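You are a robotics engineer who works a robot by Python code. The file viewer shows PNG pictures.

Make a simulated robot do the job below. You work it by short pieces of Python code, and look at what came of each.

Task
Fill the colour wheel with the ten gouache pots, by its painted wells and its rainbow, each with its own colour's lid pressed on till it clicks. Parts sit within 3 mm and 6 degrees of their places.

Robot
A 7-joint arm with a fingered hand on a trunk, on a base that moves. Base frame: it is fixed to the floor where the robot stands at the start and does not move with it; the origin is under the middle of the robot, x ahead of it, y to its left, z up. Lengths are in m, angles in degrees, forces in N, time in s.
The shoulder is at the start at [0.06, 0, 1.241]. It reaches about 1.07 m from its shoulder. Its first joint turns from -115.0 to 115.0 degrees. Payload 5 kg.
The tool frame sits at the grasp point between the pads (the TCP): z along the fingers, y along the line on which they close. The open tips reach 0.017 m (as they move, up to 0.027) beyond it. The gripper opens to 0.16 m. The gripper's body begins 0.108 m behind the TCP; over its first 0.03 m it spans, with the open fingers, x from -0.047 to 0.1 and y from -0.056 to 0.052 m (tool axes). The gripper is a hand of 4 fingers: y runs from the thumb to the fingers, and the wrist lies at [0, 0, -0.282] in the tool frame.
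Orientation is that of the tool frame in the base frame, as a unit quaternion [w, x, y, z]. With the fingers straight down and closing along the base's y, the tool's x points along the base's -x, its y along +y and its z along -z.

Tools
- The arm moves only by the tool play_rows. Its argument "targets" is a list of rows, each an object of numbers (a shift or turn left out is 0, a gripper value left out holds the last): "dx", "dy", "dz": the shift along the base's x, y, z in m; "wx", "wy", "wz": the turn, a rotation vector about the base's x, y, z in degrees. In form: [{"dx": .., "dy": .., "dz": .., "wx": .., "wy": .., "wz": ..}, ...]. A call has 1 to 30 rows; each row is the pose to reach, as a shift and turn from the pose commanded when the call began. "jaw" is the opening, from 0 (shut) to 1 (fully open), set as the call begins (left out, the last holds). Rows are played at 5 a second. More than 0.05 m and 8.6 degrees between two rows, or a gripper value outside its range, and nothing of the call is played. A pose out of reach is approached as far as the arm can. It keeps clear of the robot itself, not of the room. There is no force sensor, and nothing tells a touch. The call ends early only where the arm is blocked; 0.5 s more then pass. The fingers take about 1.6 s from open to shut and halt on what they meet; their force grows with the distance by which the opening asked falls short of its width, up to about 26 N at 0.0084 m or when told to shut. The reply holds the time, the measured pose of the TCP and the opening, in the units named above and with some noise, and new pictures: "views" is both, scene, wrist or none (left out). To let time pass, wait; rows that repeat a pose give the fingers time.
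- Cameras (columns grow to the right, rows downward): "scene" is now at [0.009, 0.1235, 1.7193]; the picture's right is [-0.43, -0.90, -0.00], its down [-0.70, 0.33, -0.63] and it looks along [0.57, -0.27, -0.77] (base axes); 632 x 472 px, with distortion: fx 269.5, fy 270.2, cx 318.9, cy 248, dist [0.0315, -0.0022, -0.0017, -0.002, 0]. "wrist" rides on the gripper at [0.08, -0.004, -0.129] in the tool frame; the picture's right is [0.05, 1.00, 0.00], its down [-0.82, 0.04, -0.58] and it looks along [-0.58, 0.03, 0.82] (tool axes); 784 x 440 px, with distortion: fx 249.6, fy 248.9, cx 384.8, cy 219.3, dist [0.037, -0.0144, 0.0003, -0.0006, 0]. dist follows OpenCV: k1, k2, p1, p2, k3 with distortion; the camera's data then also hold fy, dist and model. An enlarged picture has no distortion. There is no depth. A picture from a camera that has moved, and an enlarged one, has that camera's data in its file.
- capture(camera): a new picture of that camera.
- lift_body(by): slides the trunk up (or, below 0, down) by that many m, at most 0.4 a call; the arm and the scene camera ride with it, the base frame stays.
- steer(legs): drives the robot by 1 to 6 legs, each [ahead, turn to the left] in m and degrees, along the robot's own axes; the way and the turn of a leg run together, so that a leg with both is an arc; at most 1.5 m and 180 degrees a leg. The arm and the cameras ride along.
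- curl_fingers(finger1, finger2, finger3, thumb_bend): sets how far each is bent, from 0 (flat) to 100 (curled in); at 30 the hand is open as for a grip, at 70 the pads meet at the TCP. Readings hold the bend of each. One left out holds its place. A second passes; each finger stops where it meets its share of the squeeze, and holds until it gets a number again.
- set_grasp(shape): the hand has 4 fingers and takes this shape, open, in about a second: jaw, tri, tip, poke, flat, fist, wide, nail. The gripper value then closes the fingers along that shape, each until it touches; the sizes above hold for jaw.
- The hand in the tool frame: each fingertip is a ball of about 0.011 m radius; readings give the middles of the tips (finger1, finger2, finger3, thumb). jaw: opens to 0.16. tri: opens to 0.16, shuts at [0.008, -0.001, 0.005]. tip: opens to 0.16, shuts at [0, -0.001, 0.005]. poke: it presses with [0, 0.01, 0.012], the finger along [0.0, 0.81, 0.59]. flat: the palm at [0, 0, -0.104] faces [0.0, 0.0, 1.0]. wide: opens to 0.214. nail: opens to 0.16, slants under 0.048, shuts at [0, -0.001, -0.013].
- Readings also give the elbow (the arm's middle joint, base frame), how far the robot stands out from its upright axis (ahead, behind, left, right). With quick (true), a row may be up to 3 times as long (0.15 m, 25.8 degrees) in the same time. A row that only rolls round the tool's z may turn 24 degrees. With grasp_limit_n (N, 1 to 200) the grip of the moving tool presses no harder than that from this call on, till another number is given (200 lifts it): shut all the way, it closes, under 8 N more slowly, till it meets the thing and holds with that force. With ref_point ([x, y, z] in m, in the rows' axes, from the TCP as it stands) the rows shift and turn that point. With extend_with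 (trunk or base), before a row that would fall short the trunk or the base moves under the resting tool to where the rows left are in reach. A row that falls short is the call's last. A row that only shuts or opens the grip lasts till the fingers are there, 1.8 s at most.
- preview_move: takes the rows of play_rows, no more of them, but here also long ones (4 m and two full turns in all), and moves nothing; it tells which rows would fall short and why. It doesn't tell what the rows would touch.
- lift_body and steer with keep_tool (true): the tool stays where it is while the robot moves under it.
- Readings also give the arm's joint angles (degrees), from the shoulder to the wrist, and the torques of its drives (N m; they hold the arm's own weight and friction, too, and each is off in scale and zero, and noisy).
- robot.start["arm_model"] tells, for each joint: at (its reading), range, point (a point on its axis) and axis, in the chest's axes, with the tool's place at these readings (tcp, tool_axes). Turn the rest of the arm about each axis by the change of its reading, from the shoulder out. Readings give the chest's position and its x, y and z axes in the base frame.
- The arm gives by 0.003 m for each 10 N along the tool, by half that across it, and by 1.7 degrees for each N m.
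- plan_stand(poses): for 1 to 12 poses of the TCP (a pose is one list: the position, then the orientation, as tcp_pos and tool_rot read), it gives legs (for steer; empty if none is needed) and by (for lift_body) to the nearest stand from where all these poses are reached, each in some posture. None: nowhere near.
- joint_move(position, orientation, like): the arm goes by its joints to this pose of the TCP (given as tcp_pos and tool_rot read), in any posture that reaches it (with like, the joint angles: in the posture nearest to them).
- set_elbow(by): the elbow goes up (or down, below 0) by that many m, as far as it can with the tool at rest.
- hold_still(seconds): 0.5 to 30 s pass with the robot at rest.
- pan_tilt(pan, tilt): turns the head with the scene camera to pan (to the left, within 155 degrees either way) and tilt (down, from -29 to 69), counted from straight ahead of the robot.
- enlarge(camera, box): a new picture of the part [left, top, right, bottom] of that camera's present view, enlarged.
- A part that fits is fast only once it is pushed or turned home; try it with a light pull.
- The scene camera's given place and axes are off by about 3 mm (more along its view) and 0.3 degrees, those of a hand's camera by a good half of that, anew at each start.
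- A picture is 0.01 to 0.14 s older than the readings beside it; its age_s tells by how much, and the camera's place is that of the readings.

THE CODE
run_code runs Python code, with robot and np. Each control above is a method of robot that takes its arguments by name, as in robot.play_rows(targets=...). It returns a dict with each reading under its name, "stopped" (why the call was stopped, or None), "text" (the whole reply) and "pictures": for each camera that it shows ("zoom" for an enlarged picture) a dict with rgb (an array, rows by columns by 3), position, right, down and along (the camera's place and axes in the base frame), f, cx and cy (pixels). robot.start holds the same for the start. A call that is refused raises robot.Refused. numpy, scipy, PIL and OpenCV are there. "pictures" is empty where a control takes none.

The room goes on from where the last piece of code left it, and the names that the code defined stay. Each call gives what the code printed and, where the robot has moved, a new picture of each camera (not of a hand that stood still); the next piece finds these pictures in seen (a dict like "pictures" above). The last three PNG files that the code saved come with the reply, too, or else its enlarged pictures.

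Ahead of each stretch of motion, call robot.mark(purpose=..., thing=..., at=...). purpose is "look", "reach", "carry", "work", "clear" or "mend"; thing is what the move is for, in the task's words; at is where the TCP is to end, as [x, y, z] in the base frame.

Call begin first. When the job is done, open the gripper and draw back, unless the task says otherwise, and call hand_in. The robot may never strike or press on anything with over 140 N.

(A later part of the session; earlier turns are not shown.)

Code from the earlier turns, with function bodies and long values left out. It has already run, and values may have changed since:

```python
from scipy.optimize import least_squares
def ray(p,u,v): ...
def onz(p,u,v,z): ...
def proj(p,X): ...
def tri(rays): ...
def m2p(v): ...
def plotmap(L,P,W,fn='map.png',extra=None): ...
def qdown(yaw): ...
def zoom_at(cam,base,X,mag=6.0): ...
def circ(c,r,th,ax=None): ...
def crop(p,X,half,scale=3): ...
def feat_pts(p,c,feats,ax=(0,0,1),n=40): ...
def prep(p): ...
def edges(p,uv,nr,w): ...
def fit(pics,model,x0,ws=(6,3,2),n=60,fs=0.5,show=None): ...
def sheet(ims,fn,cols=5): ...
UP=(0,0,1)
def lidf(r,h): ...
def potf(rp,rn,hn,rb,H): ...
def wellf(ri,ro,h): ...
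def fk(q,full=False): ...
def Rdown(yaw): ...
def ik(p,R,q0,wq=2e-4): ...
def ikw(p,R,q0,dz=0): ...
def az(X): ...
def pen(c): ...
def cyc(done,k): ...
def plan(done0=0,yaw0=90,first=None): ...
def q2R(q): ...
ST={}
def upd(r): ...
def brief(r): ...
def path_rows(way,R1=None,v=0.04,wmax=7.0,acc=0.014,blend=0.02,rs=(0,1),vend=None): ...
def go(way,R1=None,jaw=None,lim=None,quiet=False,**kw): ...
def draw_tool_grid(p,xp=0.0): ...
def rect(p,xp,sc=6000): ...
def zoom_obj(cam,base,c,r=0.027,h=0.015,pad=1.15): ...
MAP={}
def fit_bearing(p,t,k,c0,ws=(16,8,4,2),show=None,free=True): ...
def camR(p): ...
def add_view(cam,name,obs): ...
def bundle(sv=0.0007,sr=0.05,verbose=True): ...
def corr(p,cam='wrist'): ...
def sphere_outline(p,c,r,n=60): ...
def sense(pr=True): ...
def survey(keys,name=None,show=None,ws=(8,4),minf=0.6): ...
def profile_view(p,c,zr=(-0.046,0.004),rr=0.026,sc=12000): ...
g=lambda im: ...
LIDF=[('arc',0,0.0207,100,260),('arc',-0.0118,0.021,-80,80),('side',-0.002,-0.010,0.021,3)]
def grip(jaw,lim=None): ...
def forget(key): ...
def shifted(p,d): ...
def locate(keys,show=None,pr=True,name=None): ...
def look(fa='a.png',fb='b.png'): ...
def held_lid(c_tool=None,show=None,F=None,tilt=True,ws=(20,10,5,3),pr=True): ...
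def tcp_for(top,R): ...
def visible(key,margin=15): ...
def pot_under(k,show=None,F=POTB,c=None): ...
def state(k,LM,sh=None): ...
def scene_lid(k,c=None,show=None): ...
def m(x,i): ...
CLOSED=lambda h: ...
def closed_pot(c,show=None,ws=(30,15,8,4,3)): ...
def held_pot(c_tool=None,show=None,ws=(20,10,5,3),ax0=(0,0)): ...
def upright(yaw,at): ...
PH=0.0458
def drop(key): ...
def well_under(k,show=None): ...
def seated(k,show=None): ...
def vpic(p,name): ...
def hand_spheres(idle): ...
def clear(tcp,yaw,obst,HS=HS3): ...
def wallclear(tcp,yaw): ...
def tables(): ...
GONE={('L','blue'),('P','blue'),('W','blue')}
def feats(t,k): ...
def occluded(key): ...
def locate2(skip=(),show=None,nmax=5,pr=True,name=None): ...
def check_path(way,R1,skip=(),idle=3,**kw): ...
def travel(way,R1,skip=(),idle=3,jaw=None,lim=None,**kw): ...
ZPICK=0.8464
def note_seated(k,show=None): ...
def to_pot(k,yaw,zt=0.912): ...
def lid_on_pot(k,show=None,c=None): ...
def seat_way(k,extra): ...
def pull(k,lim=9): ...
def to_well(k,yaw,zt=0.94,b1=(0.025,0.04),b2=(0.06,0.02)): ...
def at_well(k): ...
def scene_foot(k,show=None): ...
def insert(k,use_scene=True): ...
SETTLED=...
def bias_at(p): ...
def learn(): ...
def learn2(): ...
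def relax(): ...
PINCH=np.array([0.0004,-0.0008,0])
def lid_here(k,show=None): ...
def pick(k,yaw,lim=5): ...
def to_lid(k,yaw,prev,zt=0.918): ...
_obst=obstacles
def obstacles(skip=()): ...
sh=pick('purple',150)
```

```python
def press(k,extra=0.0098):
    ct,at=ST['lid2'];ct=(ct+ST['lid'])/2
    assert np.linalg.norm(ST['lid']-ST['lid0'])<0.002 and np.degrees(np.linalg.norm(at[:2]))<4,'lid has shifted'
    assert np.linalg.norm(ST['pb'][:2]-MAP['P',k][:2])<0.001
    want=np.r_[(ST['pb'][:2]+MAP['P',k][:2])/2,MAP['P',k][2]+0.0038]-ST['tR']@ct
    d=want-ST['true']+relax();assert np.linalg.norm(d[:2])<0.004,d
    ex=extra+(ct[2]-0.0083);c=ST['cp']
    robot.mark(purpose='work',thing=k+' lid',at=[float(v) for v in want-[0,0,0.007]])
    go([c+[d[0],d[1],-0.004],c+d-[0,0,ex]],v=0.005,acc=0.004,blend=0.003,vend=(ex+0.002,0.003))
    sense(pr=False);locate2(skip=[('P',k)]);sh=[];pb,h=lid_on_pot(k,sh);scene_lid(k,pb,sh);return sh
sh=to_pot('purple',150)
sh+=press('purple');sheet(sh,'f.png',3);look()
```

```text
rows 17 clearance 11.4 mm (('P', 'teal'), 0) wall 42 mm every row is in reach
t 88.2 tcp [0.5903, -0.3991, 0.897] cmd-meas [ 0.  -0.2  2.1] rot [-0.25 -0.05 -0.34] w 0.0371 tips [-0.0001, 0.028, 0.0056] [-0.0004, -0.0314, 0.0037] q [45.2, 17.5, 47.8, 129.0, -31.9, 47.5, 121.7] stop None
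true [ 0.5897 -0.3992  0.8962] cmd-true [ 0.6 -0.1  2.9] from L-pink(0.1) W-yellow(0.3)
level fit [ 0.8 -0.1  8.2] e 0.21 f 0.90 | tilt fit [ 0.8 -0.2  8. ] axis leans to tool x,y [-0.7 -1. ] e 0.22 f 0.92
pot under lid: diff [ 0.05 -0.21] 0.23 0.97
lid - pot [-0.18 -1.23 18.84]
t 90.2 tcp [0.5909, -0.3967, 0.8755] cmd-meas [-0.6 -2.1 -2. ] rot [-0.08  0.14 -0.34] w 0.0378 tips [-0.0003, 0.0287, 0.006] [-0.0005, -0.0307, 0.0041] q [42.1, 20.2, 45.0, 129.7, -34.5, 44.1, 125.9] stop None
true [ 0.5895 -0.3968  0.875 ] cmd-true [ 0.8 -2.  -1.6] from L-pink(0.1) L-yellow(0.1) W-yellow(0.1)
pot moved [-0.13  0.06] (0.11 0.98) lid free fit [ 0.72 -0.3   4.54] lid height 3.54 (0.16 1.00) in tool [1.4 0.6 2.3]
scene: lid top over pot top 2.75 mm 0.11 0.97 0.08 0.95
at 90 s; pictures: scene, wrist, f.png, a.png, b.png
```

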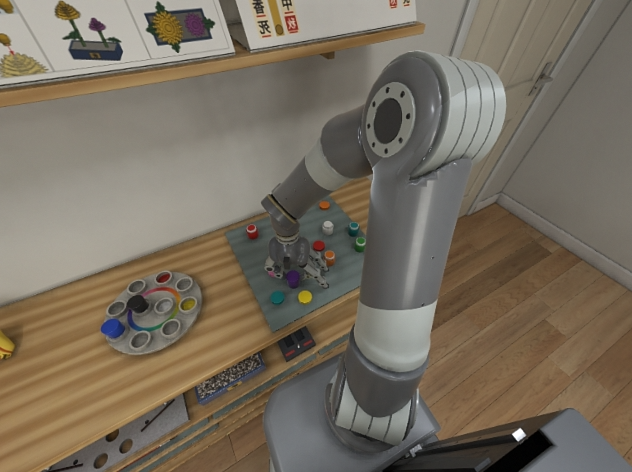

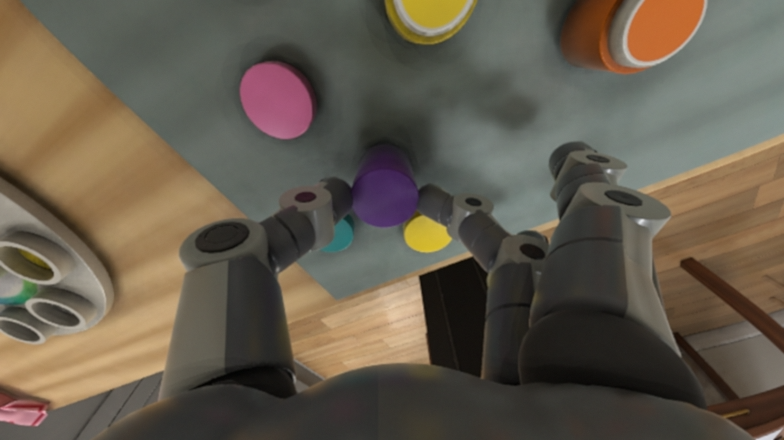

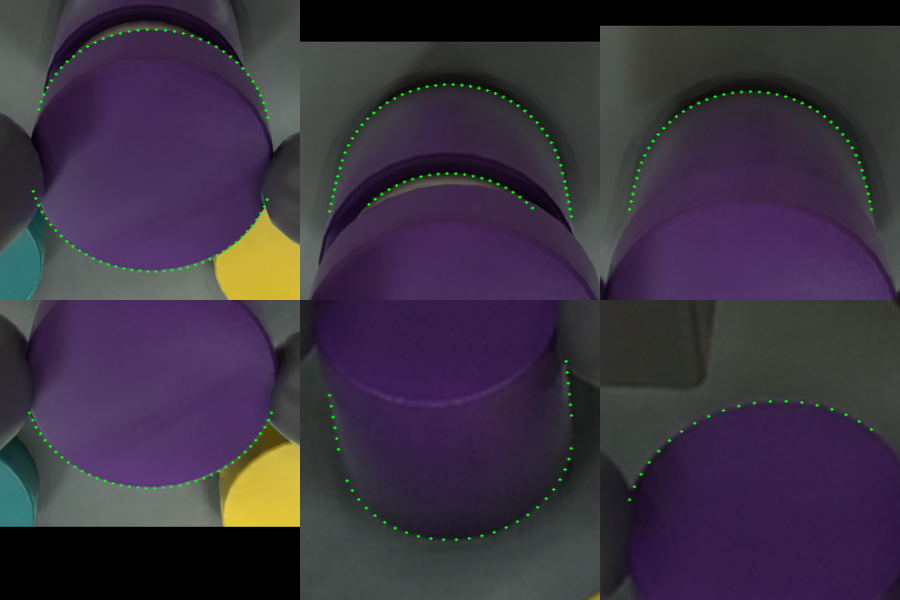

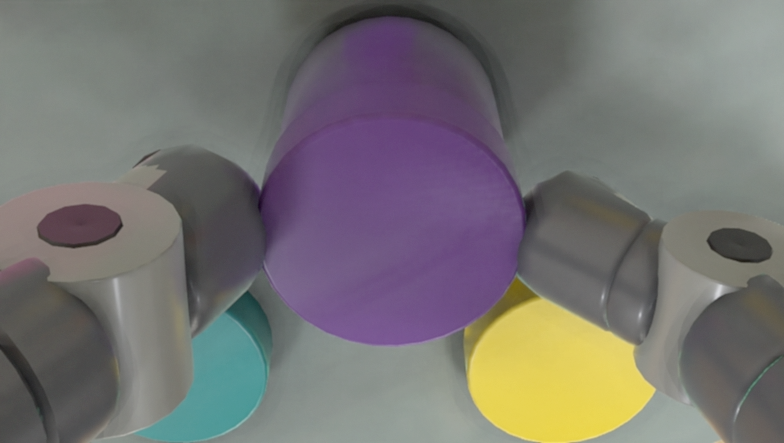

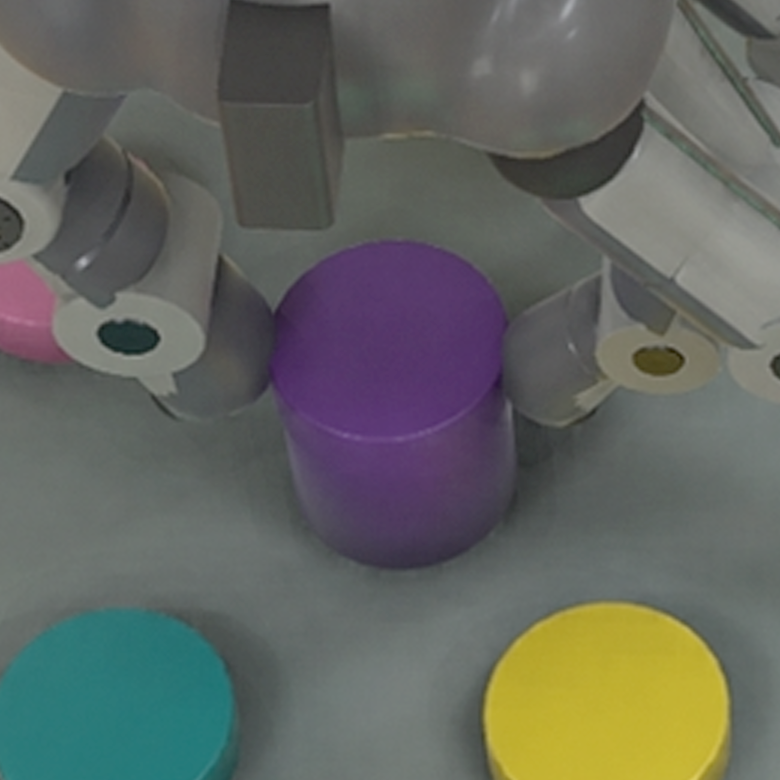

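```python
sh=pull('purple');sheet(sh,'f.png');look()
```

```text
t 91.4 tcp [0.5888, -0.3974, 0.8884] cmd-meas [ 1.5 -1.4  0.1] rot [-0.11  0.03 -0.34] w 0.038 tips [-0.0003, 0.0287, 0.006] [0.0, -0.031, 0.0037] q [43.2, 18.6, 46.1, 129.3, -32.7, 45.9, 123.4] stop None
true [ 0.5899 -0.397   0.887 ] cmd-true [ 0.3 -1.8  1.5] from L-pink(0.1) W-yellow(0.3)
upright fit [1.1 0.1 3.3] e 0.51 f 0.66 | free fit [1.2 1.  3.2] leans (world x,y) [-0.6 -1.2] (tool x,y) [-0.1  1.1] e 0.18 f 0.98
at 92 s; pictures: scene, wrist, f.png, a.png, b.png
```

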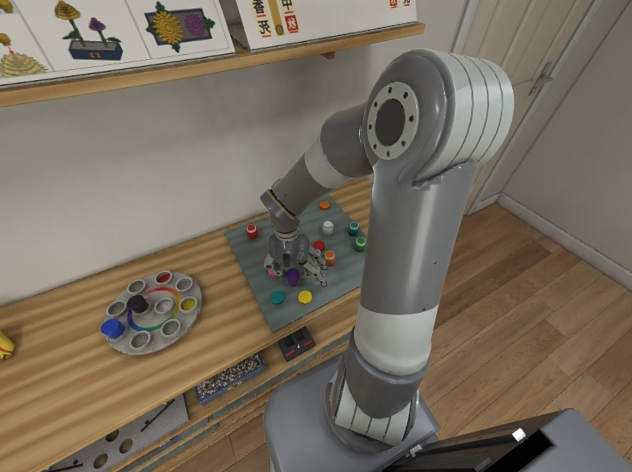

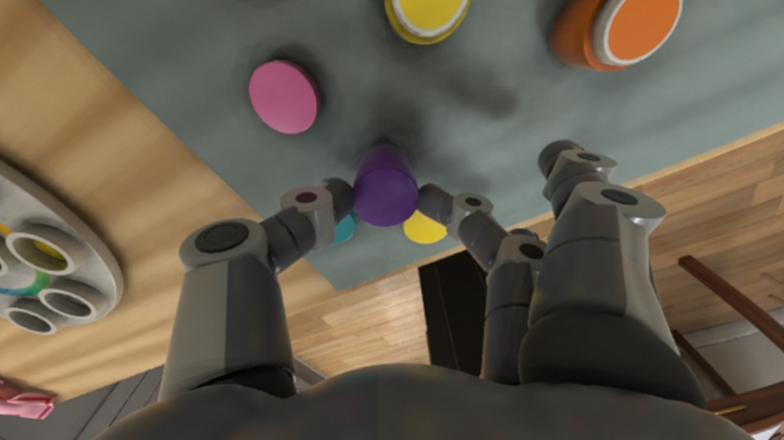

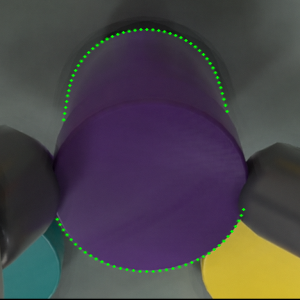

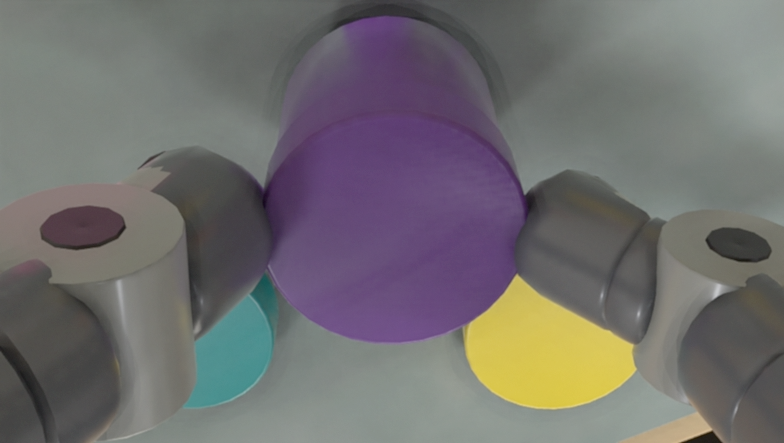

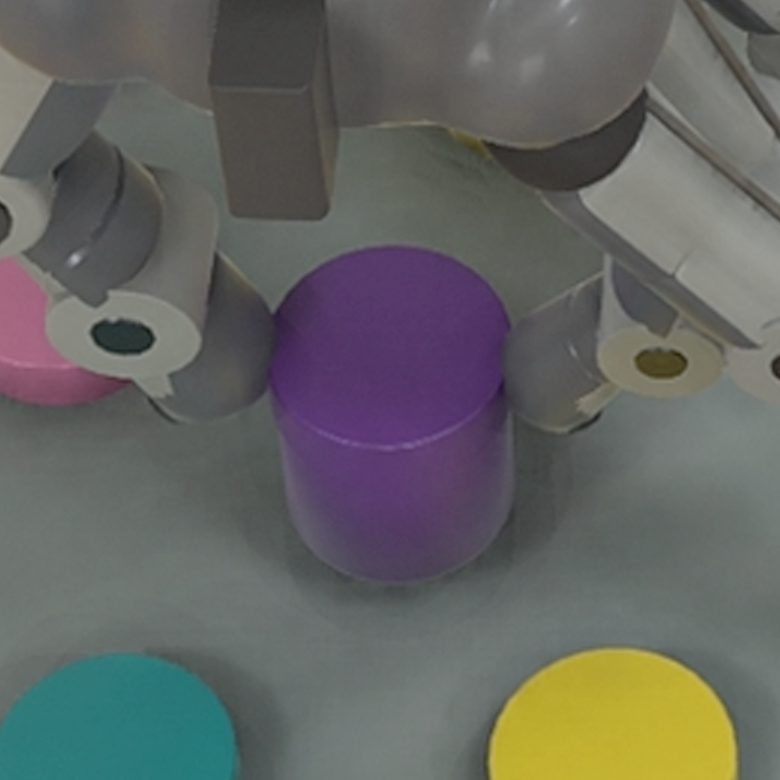

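```python
def to_well(k,yaw,zb=0.897,b1=(0.025,0.04),b2=(0.045,0.018)):
    ct,at=ST['pot'];zt=zb+PH+ct[2];R=upright(yaw,at);Wl=MAP['W',k];hov=Wl+[0,0,0.006+PH]-R@ct;b=bias_at(hov);c=ST['cp'];ST['goal']=('W',k)
    robot.mark(purpose='carry',thing=k+' pot',at=[float(v) for v in hov-[0,0,0.02]])
    L=np.linalg.norm(hov[:2]-c[:2]);tot=L+zt-c[2]+zt-hov[2]
    travel([[c[0],c[1],zt],np.r_[hov[:2]+b[:2],zt],hov+b],R,blend=[b1,b2],rs=(0.03/tot,1-0.04/tot),v=0.04,acc=0.012,vend=(0.016,0.007))
    return at_well(k)
def to_pot(k,yaw,zt=0.912):
    R=Rdown(yaw);P=MAP['P',k];hov=P+[0,0,0.012+0.009]-R@ST['lid'];b=bias_at(hov);c=ST['cp'];ST['goal']=('P',k)
    robot.mark(purpose='carry',thing=k+' lid',at=[float(v) for v in hov])
    L=np.linalg.norm(hov[:2]-c[:2]);tot=L+zt-c[2]+zt-hov[2]
    travel([[c[0],c[1],zt],np.r_[hov[:2]+b[:2],zt],hov+b],R,skip=[('P',k)],idle=2,blend=[(0.025,0.025),(0.03,0.008)],rs=(0.045/tot,1-0.015/tot),v=0.035,acc=0.011,vend=(0.014,0.005))
    sense(pr=False);sh=[];locate2(skip=[('P',k)],name='P'+k);held_lid(show=sh)
    pb=pot_under(k,sh);print('lid - pot',((ST['true']+ST['tR']@ST['lid']-pb)*1000).round(2));ST['pb']=pb;return sh
def insert(k,use_scene=True):
    e=(ST['foot']-(ST['wu']+MAP['W',k])/2)
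    if use_scene:
        es,f=scene_foot(k)
        if f>0.9 and np.linalg.norm(es-e[:2])<0.0008: e[:2]=0.6*e[:2]+0.4*es
    assert np.linalg.norm(e[:2])<0.004,e
    rl=relax();e=e-rl;b0=ST['cp']-ST['true']+rl;dz=-(e[2]-0.001+0.014+0.001);c=ST['cp']
    go([c+[-e[0],-e[1],-0.002],c+[-e[0],-e[1],dz]],v=0.005,acc=0.003,blend=0.002)
    sense(pr=False);locate2(skip=[('W',k)]);push=(b0-(ST['cp']-ST['true']))[2];learn2()
    top=ST['true'][2]-ST['lid'][2]-(MAP['W',k][2]+PH-0.014);print('held up by %.1f mm; lid top over its seat %.1f mm'%(push*1000,top*1000))
    assert push<0.0035 and abs(top)<0.002,'not seated'
    robot.mark(purpose='clear',thing=k+' pot',at=[float(v) for v in ST['true']])
    grip(0.33);ST['hold']=None;sense(pr=False);locate2(skip=[('W',k)]);sh=[];note_seated(k,sh);return sh
sh=to_well('purple',200);sheet(sh,'f.png');look()
```

```text
rows 22 clearance 10.8 mm (('T', 'black'), 17) wall 94 mm every row is in reach
t 96.4 tcp [0.7405, 0.0887, 0.9037] cmd-meas [-0.1 -0.4  2. ] rot [ 0.   -0.06  0.08] w 0.0375 tips [-0.0003, 0.0287, 0.006] [0.0, -0.031, 0.0037] q [-24.1, 60.9, 42.5, 55.3, -65.3, 90.9, 100.5] stop None
true [0.7399 0.0896 0.9038] cmd-true [ 0.5 -1.3  1.8] from W-pink(0.2) W-teal(0.1) T-blue(0.5) W-green(0.0)
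well under pot: diff [-0.02  0.11] 0.32 0.93
upright fit [1.1 0.8 3.3] e 0.30 f 0.88 | free fit [0.9 1.  3.5] leans (world x,y) [-0.1 -0.5] (tool x,y) [-0.5  1.3] e 0.16 f 0.94
foot - well [ 0.58 -0.23  6.76]
at 96 s; pictures: scene, wrist, f.png, a.png, b.png
```

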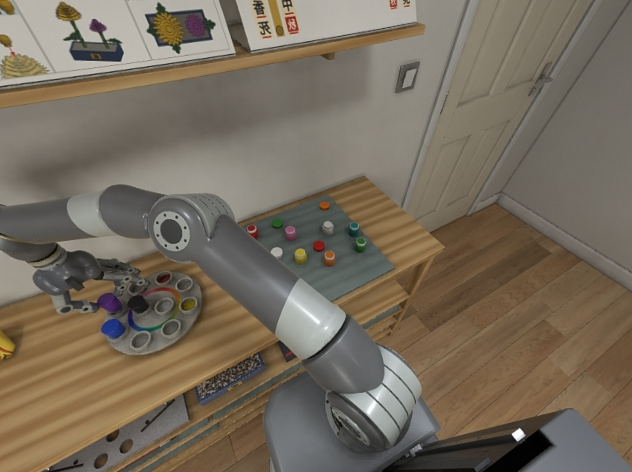

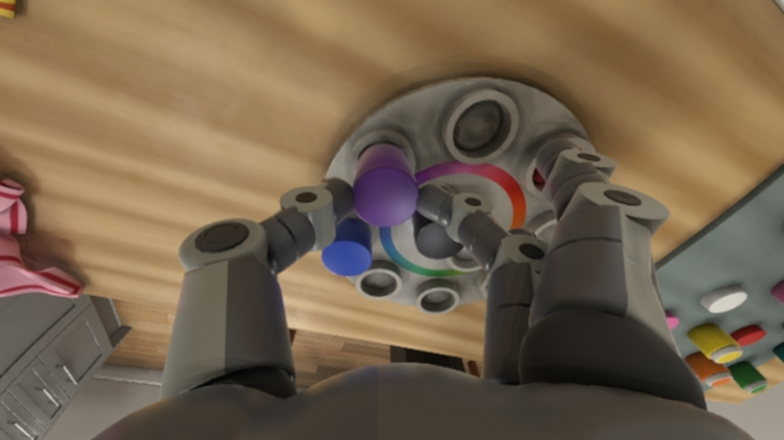

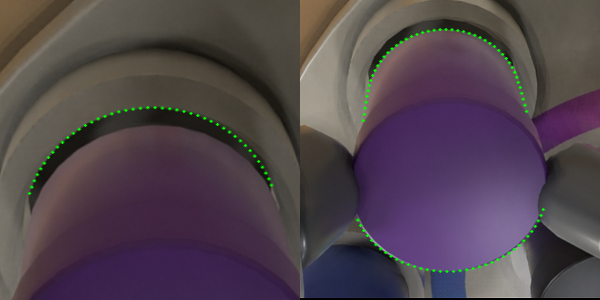

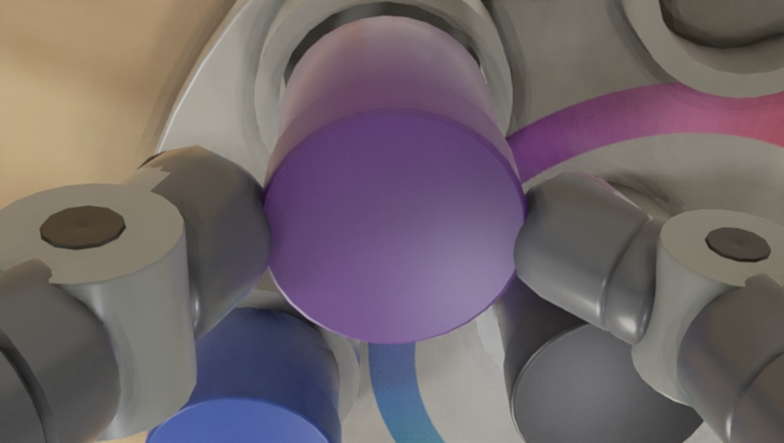

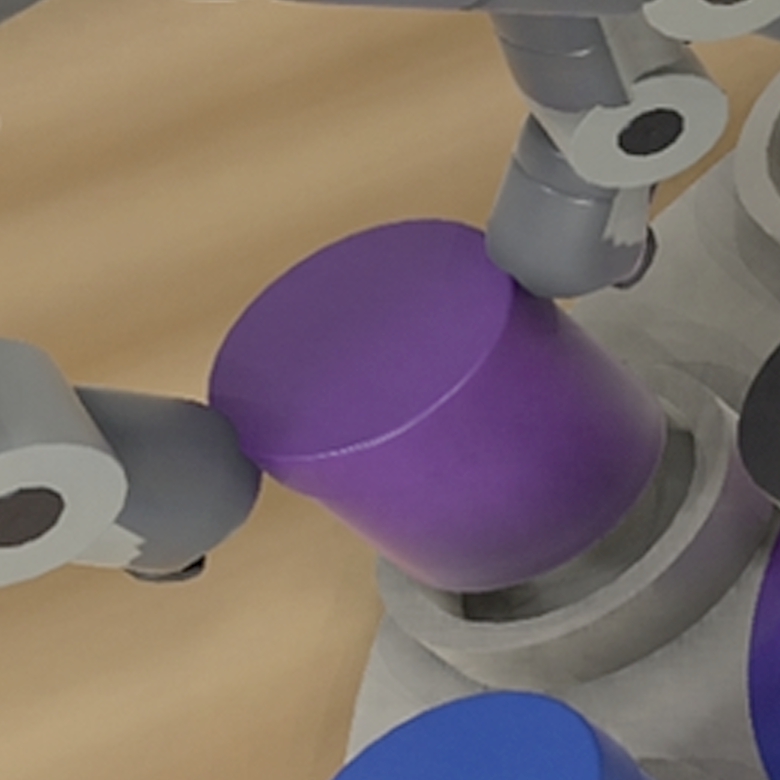

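```python
sh=insert('purple');look('c.png',None)
to_lid('teal',190,'purple')
sh+=pick('teal',190);look()
```

```text
scene foot - well [1.37 0.28] [0.09 1.   0.11 1.  ]
t 98.1 tcp [0.7408, 0.0893, 0.8836] cmd-meas [-0.5 -1.   1.2] rot [-0.02  0.05  0.08] w 0.0375 tips [-0.0003, 0.0287, 0.006] [0.0, -0.031, 0.0037] q [-23.9, 62.0, 42.2, 56.3, -64.9, 88.4, 102.1] stop None
true [0.7392 0.0895 0.8833] cmd-true [ 1.1 -1.2  1.5] from W-pink(0.2) W-teal(0.1) T-blue(0.5) W-green(0.2)
held up by 0.2 mm; lid top over its seat -1.1 mm
t 99.7 tcp [0.7407, 0.0889, 0.8833] cmd-meas [-0.4 -0.6  1.5] rot [-0.02  0.05  0.08] w 0.0529 tips [0.0004, 0.0366, 0.0063] [0.0001, -0.0391, 0.004] q [-23.9, 62.0, 42.2, 56.5, -64.9, 88.3, 102.1] stop None
true [0.7393 0.0894 0.8832] cmd-true [ 0.9 -1.1  1.6] from W-pink(0.1) W-teal(0.1) T-blue(0.5) W-green(0.2) W-red(0.0)
purple seated: lid top - expected [ 0.67 -0.27  0.18] 0.15 0.9 at nominal height [ 0.54 -0.33]
rows 19 clearance 13.7 mm (('T', 'black'), 0) wall 94 mm every row is in reach
t 104.0 tcp [0.5637, -0.3336, 0.861] cmd-meas [ 0.6 -0.8 -0.9] rot [-0.12  0.1  -0.1 ] w 0.0531 tips [0.0004, 0.0366, 0.0063] [0.0001, -0.0391, 0.004] q [43.4, 24.5, 57.1, 134.2, -46.1, 43.2, 107.0] stop None
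true [ 0.5628 -0.3334  0.8594] cmd-true [ 1.4 -1.   0.7] from L-teal(0.1) P-yellow(0.1)
lid diff [-0.09 -0.02] 0.32 0.92
true [ 0.5639 -0.3322  0.8469] cmd-true [ 0.9 -1.8  0.2] from L-teal(0.0)
lid diff [-0.03 -0.02] 0.24 0.98
lid off the pinch [0.  0.5 8.1]
true [ 0.5639 -0.3323  0.8465] cmd-true [ 0.9 -1.7 -0.1] from L-teal(0.0)
t 106.9 tcp [0.5643, -0.333, 0.8464] cmd-meas [ 0.5 -1.  -0. ] rot [-0.12  0.1  -0.1 ] w 0.0386 tips [-0.0006, 0.0289, 0.0059] [-0.0001, -0.0304, 0.0041] q [40.6, 26.1, 54.2, 134.3, -48.2, 41.4, 109.9] stop None
level fit [0.6 0.4 7.5] e 0.19 f 0.97 | tilt fit [0.6 0.4 7.4] axis leans to tool x,y [-0.3 -0.2] e 0.21 f 0.97
at 107 s; pictures: scene, wrist, c.png, a.png, b.png
```

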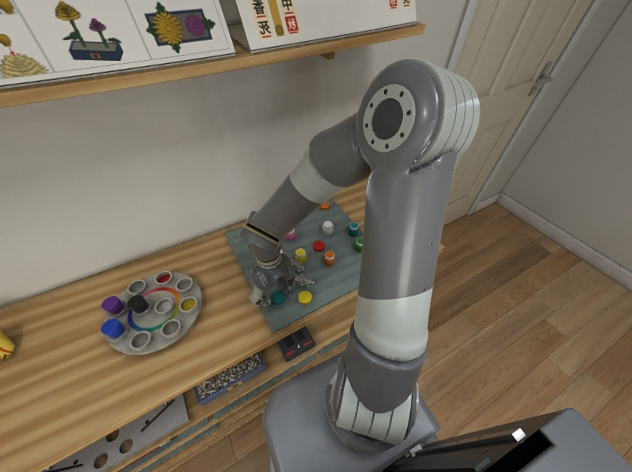

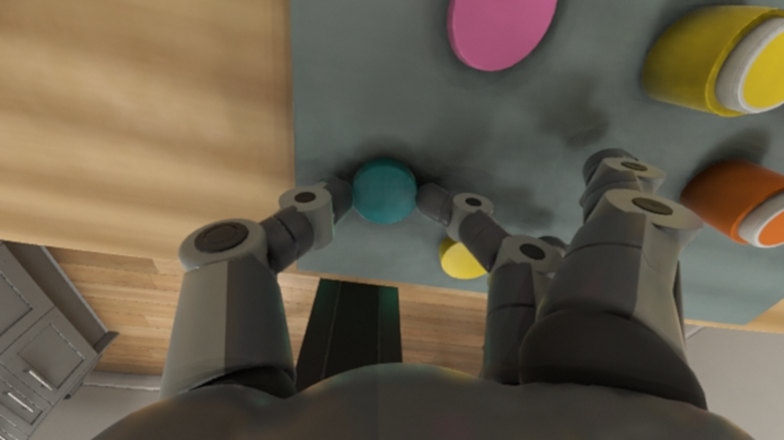

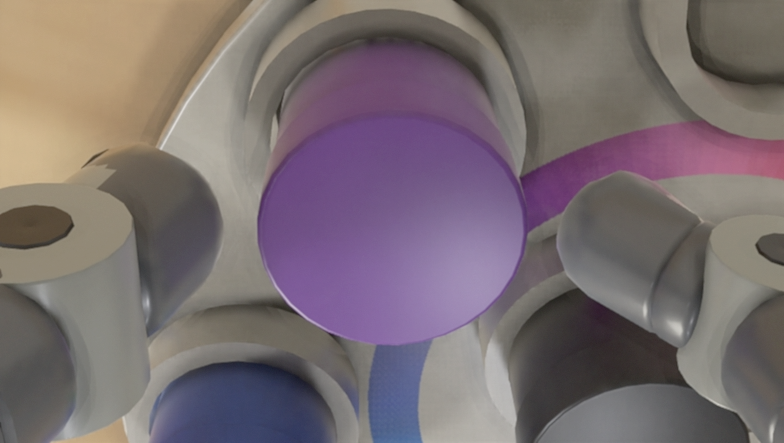

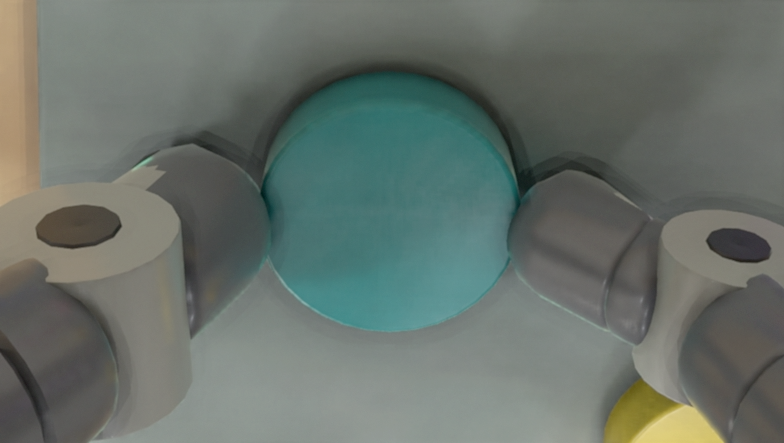

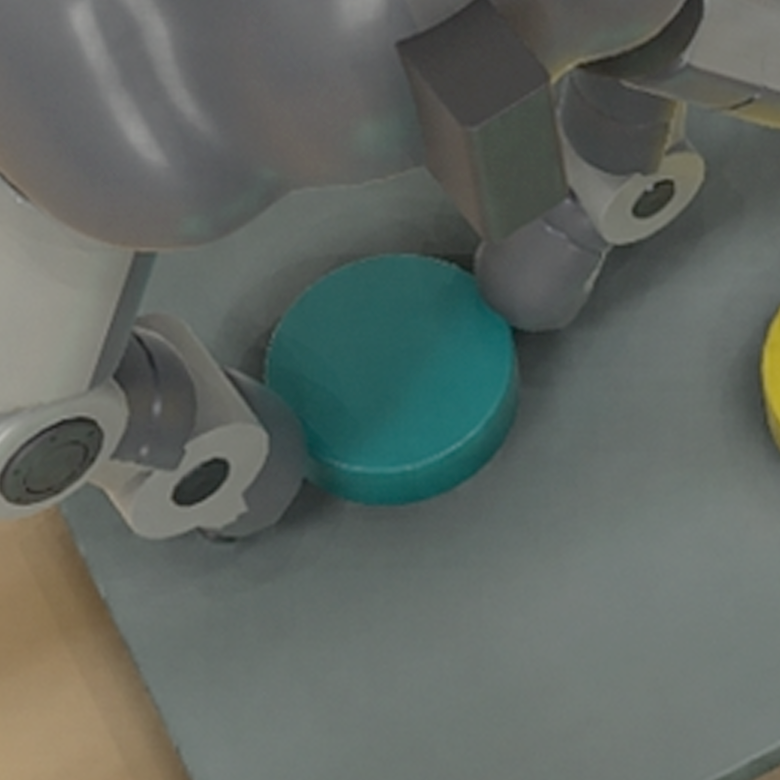

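```python
sh=to_pot('teal',185)
sh+=press('teal',extra=0.011);sheet(sh,'f.png',3);look()
```

```text
rows 20 clearance 18.5 mm (('L', 'yellow'), 0) wall 177 mm every row is in reach
t 111.2 tcp [0.687, -0.6851, 0.8986] cmd-meas [ 1.6 -1.4  0. ] rot [ 0.    0.   -0.04] w 0.0376 tips [-0.0006, 0.0289, 0.0059] [-0.0001, -0.0304, 0.0041] q [62.5, 42.6, 46.0, 94.0, -53.8, 68.9, 58.9] stop None
true [ 0.6867 -0.6852  0.8981] cmd-true [ 1.9 -1.3  0.6] from P-green(0.1) L-red(0.1) P-yellow(0.2) L-yellow(0.1)
level fit [1.  0.4 7.7] e 0.28 f 0.91 | tilt fit [1.  0.1 7.7] axis leans to tool x,y [-0.2 -1.5] e 0.19 f 0.93
pot under lid: diff [ 0.06 -0.08] 0.23 1.0
lid - pot [-1.23  0.06 21.19]
t 113.3 tcp [0.6883, -0.6861, 0.8741] cmd-meas [ 0.7 -0.6 -3.1] rot [-0.    0.11  0.07] w 0.0387 tips [-0.0006, 0.0289, 0.0059] [-0.0003, -0.0324, 0.0033] q [61.5, 44.5, 44.5, 94.5, -54.2, 66.0, 60.7] stop None
true [ 0.6874 -0.6855  0.8738] cmd-true [ 1.6 -1.3 -2.8] from P-green(0.2) L-red(0.2) L-yellow(0.2)
pot moved [-0.45 -0.2 ] (0.14 1.00) lid free fit [0.31 0.1  4.02] lid height 3.61 (0.19 1.00) in tool [1.  0.3 1.1]
scene: lid top over pot top 3.63 mm 0.17 0.87 0.13 1.0
at 113 s; pictures: scene, wrist, f.png, a.png, b.png
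```

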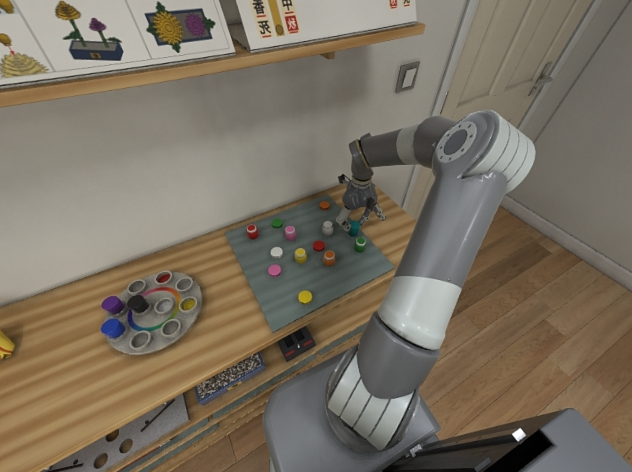

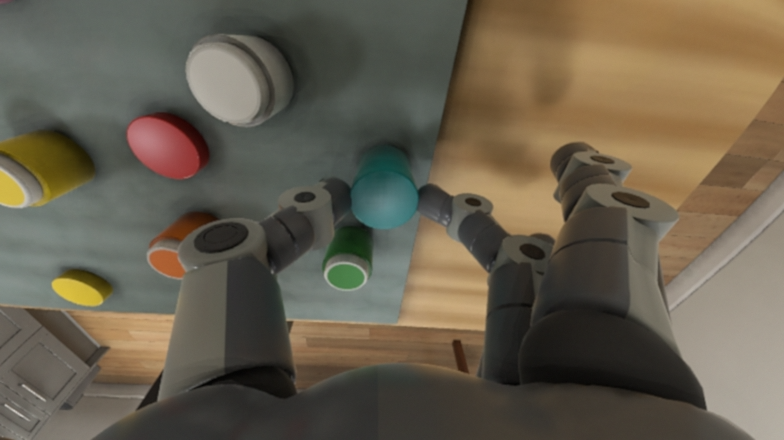

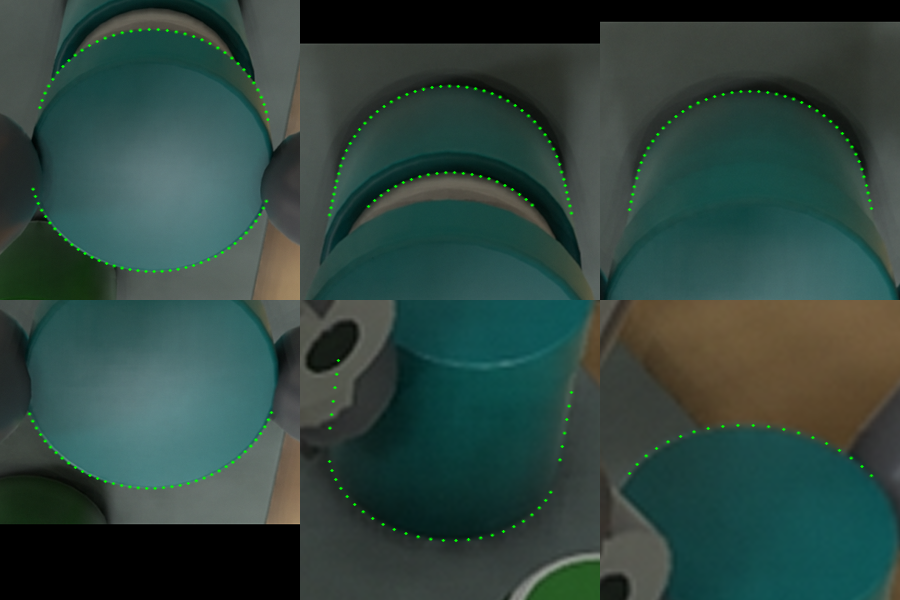

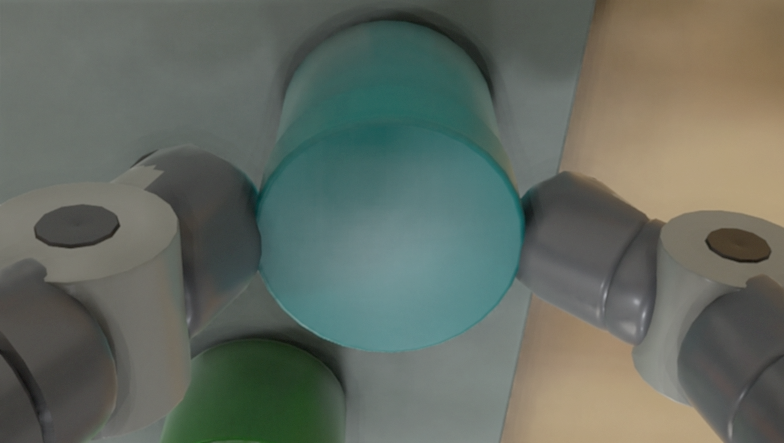

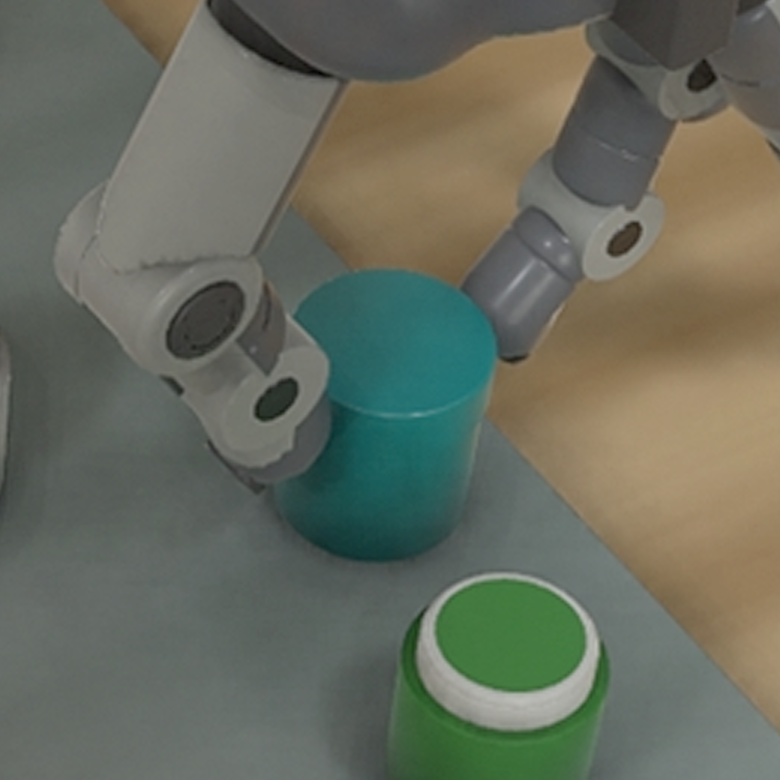

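```python
sh=pull('teal');sheet(sh,'f.png');look()
```

```text
t 114.7 tcp [0.6883, -0.6857, 0.8859] cmd-meas [ 0.7 -1.   0.1] rot [0.11 0.   0.07] w 0.0377 tips [-0.0006, 0.0289, 0.0059] [0.0, -0.0307, 0.0038] q [62.3, 44.0, 45.8, 94.2, -54.7, 67.6, 60.2] stop None
true [ 0.6871 -0.6858  0.8851] cmd-true [ 1.9 -0.9  1. ] from P-green(0.2) L-red(0.2) L-yellow(0.4)
upright fit [1.2 0.9 1. ] e 0.14 f 0.98 | free fit [1.1 0.9 1. ] leans (world x,y) [-0.  0.] (tool x,y) [-0. -0.] e 0.14 f 0.99
at 115 s; pictures: scene, wrist, f.png, a.png, b.png
```

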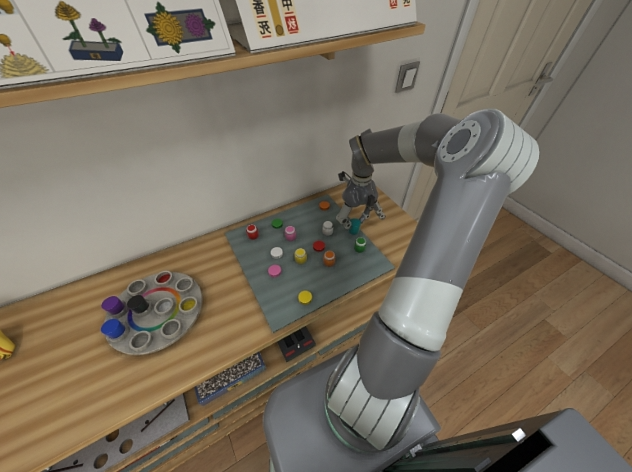

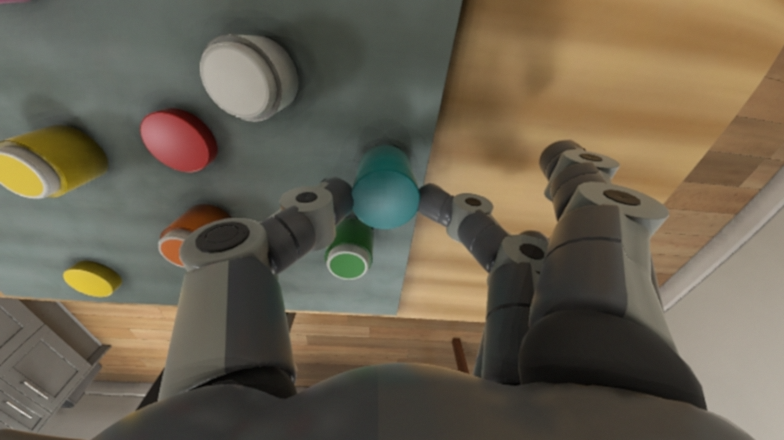

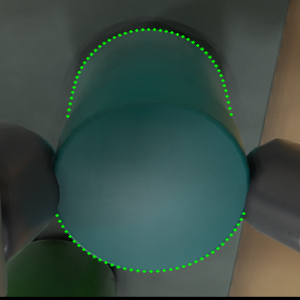

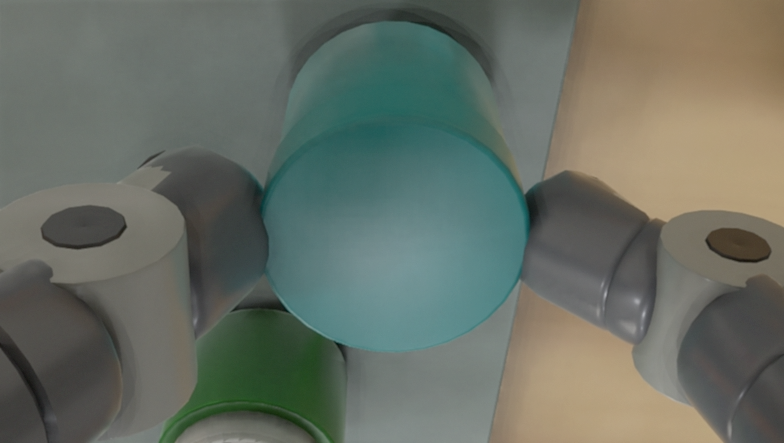

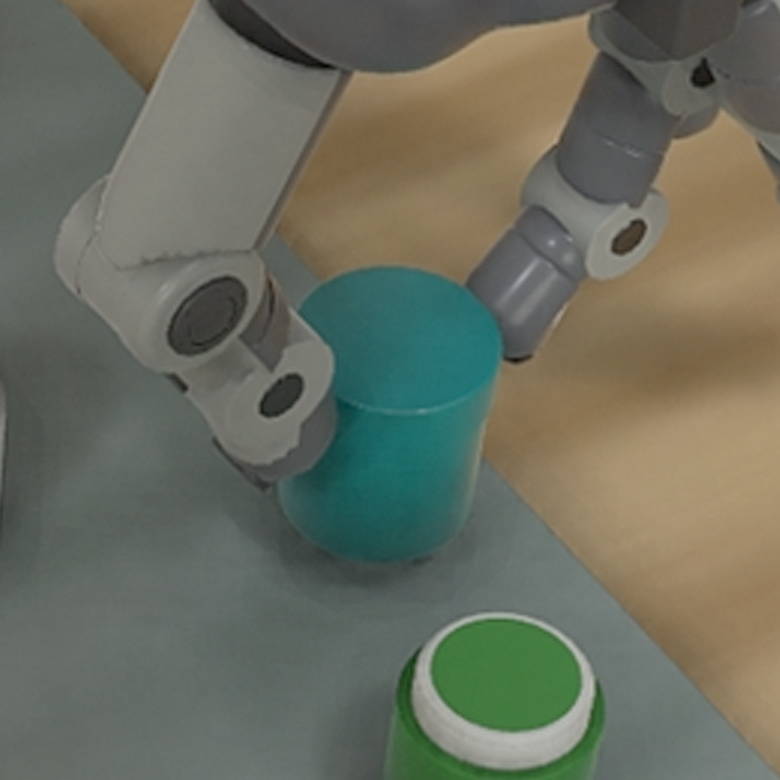

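```python
def foot_error(k):
    e=ST['foot']-(ST['wu']+MAP['W',k])/2;es,f=scene_foot(k)
    if f>0.9 and np.linalg.norm(es-e[:2])<0.002:
        vw=np.array(corr(ST['W'])['position'])-ST['off']-ST['foot'];kw=vw[:2]/vw[2]
        vs=np.array(robot.capture(camera='scene')['pictures']['scene']['position'])-ST['foot'];ks=vs[:2]/vs[2]
        s=least_squares(lambda x:np.r_[(x[:2]-e[:2]-kw*x[2])/0.00015,(x[:2]-es-ks*x[2])/0.00025,x[2]/0.0005],np.zeros(3),x_scale=1e-3)
        e=np.r_[s.x[:2],e[2]+s.x[2]];print('both cameras: foot - well',(e*1000).round(2))
    return e
def insert(k):
    e=foot_error(k);assert np.linalg.norm(e[:2])<0.004,e
    rl=relax();e=e-rl;b0=ST['cp']-ST['true']+rl;dz=-(e[2]-0.001+0.014+0.001);c=ST['cp']
    go([c+[-e[0],-e[1],-0.002],c+[-e[0],-e[1],dz]],v=0.005,acc=0.003,blend=0.002)
    sense(pr=False);locate2(skip=[('W',k)]);push=(b0-(ST['cp']-ST['true']))[2];learn2()
    top=ST['true'][2]-ST['lid'][2]-(MAP['W',k][2]+PH-0.014);print('held up by %.1f mm; lid top over its seat %.1f mm'%(push*1000,top*1000))
    assert push<0.0035 and abs(top)<0.0022,'not seated'
    robot.mark(purpose='clear',thing=k+' pot',at=[float(v) for v in ST['true']])
    grip(0.33);ST['hold']=None;sense(pr=False);locate2(skip=[('W',k)]);sh=[];note_seated(k,sh);return sh
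sh=to_well('teal',185)
sh+=insert('teal');sheet(sh,'f.png');look()
```

```text
rows 27 clearance 26.8 mm (('P', 'yellow'), 10) wall 176 mm every row is in reach
t 120.5 tcp [0.6089, 0.0405, 0.9006] cmd-meas [ 0.6 -1.2  2.9] rot [ 0.16  0.02 -0.04] w 0.0375 tips [-0.0006, 0.0289, 0.0059] [0.0005, -0.0299, 0.0045] q [-13.2, 44.4, 48.9, 92.5, -57.1, 71.4, 136.4] stop None
true [0.6083 0.0408 0.9017] cmd-true [ 1.2 -1.5  1.8] from W-white(0.0) T-blue(0.3) W-yellow(0.1)
well under pot: diff [-0.09  0.06] 0.28 0.95
upright fit [1.  1.2 1.5] e 0.22 f 0.98 | free fit [1.8 1.  0.7] leans (world x,y) [0.9 0.3] (tool x,y) [ 0.8 -0.2] e 0.19 f 0.96
foot - well [ 0.1  -0.52  7.44]
scene foot - well [ 0.01 -0.47] [0.21 0.97 0.12 1.  ]
both cameras: foot - well [ 0.04 -0.48  7.41]
t 122.0 tcp [0.6084, 0.0424, 0.8821] cmd-meas [ 1.  -2.7 -0.1] rot [0.04 0.02 0.07] w 0.0377 tips [-0.0006, 0.0289, 0.0059] [0.0005, -0.0299, 0.0045] q [-13.4, 46.4, 48.8, 93.0, -58.6, 69.6, 138.4] stop None
true [0.6082 0.0418 0.8811] cmd-true [ 1.3 -2.1  0.9] from W-white(0.0) T-blue(0.2)
held up by 0.8 mm; lid top over its seat -0.5 mm
t 123.5 tcp [0.6087, 0.0425, 0.8816] cmd-meas [ 0.7 -2.8  0.4] rot [0.16 0.02 0.07] w 0.0531 tips [-0.0002, 0.0361, 0.0056] [0.0003, -0.0397, 0.004] q [-13.4, 46.5, 48.8, 93.0, -58.6, 69.6, 138.5] stop None
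true [0.6084 0.0419 0.8804] cmd-true [ 1.  -2.2  1.6] from W-white(0.1) T-blue(0.2) W-yellow(0.1)
teal seated: lid top - expected [ 0.22  0.58 -0.4 ] 0.26 0.94 at nominal height [0.55 0.63]
at 123 s; pictures: scene, wrist, f.png, a.png, b.png
```

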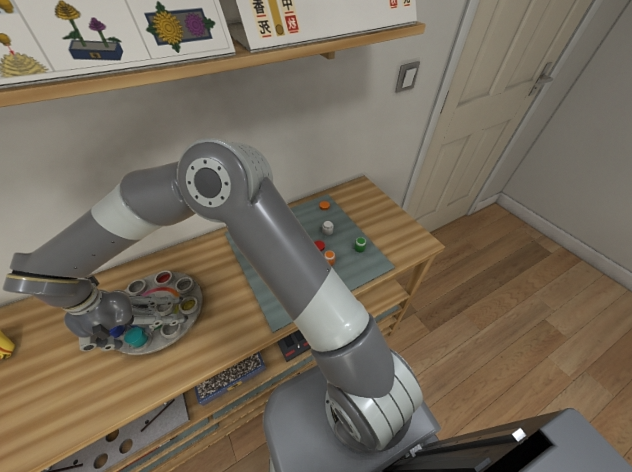

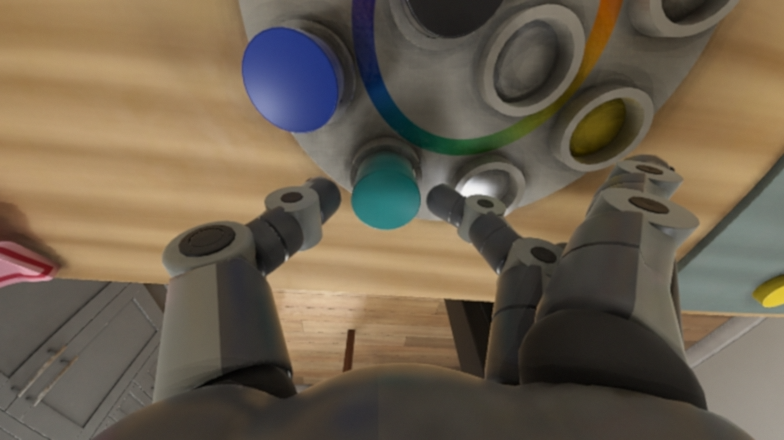

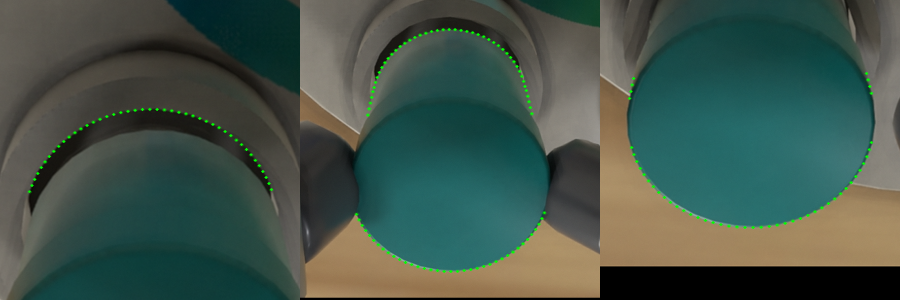

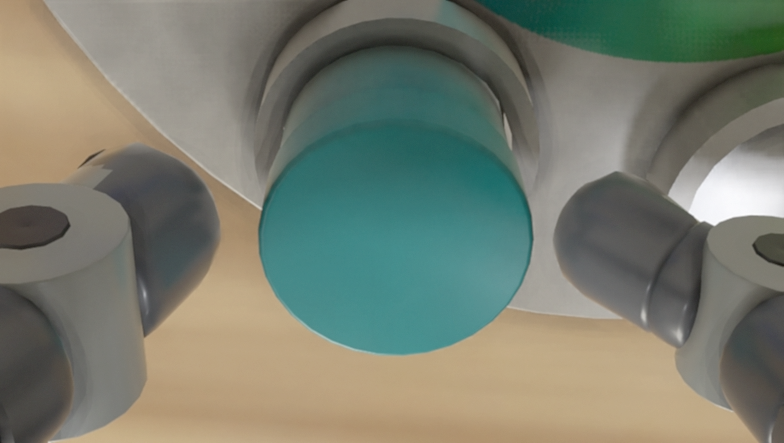

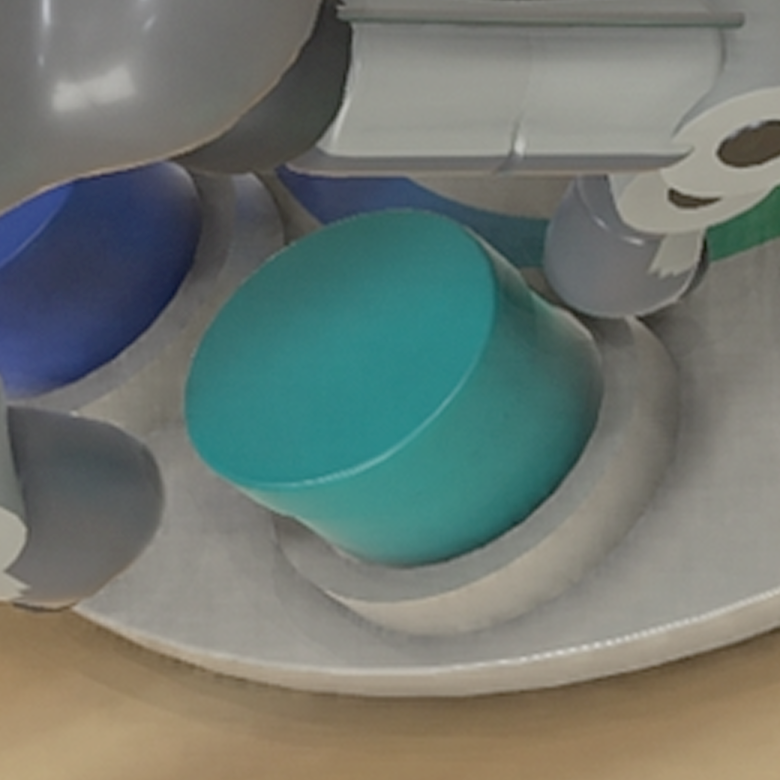

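```python
to_lid('yellow',185,'teal')
sh=pick('yellow',185)
assert 0.035<ST['r']['gripper_width']<0.041 and ST['lid'][2]<0.009
sh+=to_pot('yellow',200);sheet(sh,'f.png',3);look()
```

```text
rows 19 clearance 15.9 mm (('W', 'teal'), 0) wall 228 mm every row is in reach
t 127.7 tcp [0.5255, -0.4059, 0.8609] cmd-meas [ 0.6 -3.5 -0.9] rot [-0.11 -0.12 -0.04] w 0.0537 tips [0.0, 0.0367, 0.0057] [0.0003, -0.0397, 0.004] q [59.1, 18.5, 59.4, 140.4, -39.4, 39.0, 97.1] stop None
true [ 0.5243 -0.4065  0.8603] cmd-true [ 1.8 -2.8 -0.2] from L-yellow(0.1) P-orange(0.1)
lid diff [-0.1   0.02] 0.3 1.0
true [ 0.5253 -0.4081  0.8464] cmd-true [ 1.4 -2.   0.2] from L-yellow(0.0)
lid diff [0.   0.01] 0.27 0.99
lid off the pinch [ 0.4 -0.1  7.5]
t 130.0 tcp [0.5263, -0.408, 0.8457] cmd-meas [ 0.4 -2.   0.9] rot [-0.11 -0.12 -0.04] w 0.0388 tips [0.0001, 0.0284, 0.007] [0.0002, -0.0326, 0.0046] q [55.3, 20.6, 55.3, 140.6, -42.6, 36.9, 100.9] stop None
level fit [ 0.6 -0.3  7.5] e 0.23 f 0.97 | tilt fit [ 0.6 -0.3  7.3] axis leans to tool x,y [-0.7 -0.1] e 0.18 f 0.96
rows 15 clearance 15.3 mm (('P', 'orange'), 0) wall 188 mm every row is in reach
t 133.4 tcp [0.6685, -0.4608, 0.8984] cmd-meas [-0.6 -0.8  0.3] rot [ 0.09  0.13 -0.04] w 0.0383 tips [0.0001, 0.0284, 0.007] [0.0002, -0.0326, 0.0046] q [52.8, 33.2, 54.8, 114.2, -51.3, 59.4, 73.3] stop None
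true [ 0.6667 -0.4606  0.8972] cmd-true [ 1.2 -1.   1.5] from L-pink(0.0) P-orange(0.1) L-white(0.2) L-red(0.2)
level fit [ 0.8 -0.4  7.6] e 0.20 f 0.97 | tilt fit [ 0.8 -0.5  7.5] axis leans to tool x,y [-0.2 -0.6] e 0.17 f 0.97
pot under lid: diff [-0.04 -0.09] 0.23 1.0
lid - pot [-0.58 -0.27 20.46]
at 133 s; pictures: scene, wrist, f.png, a.png, b.png
```

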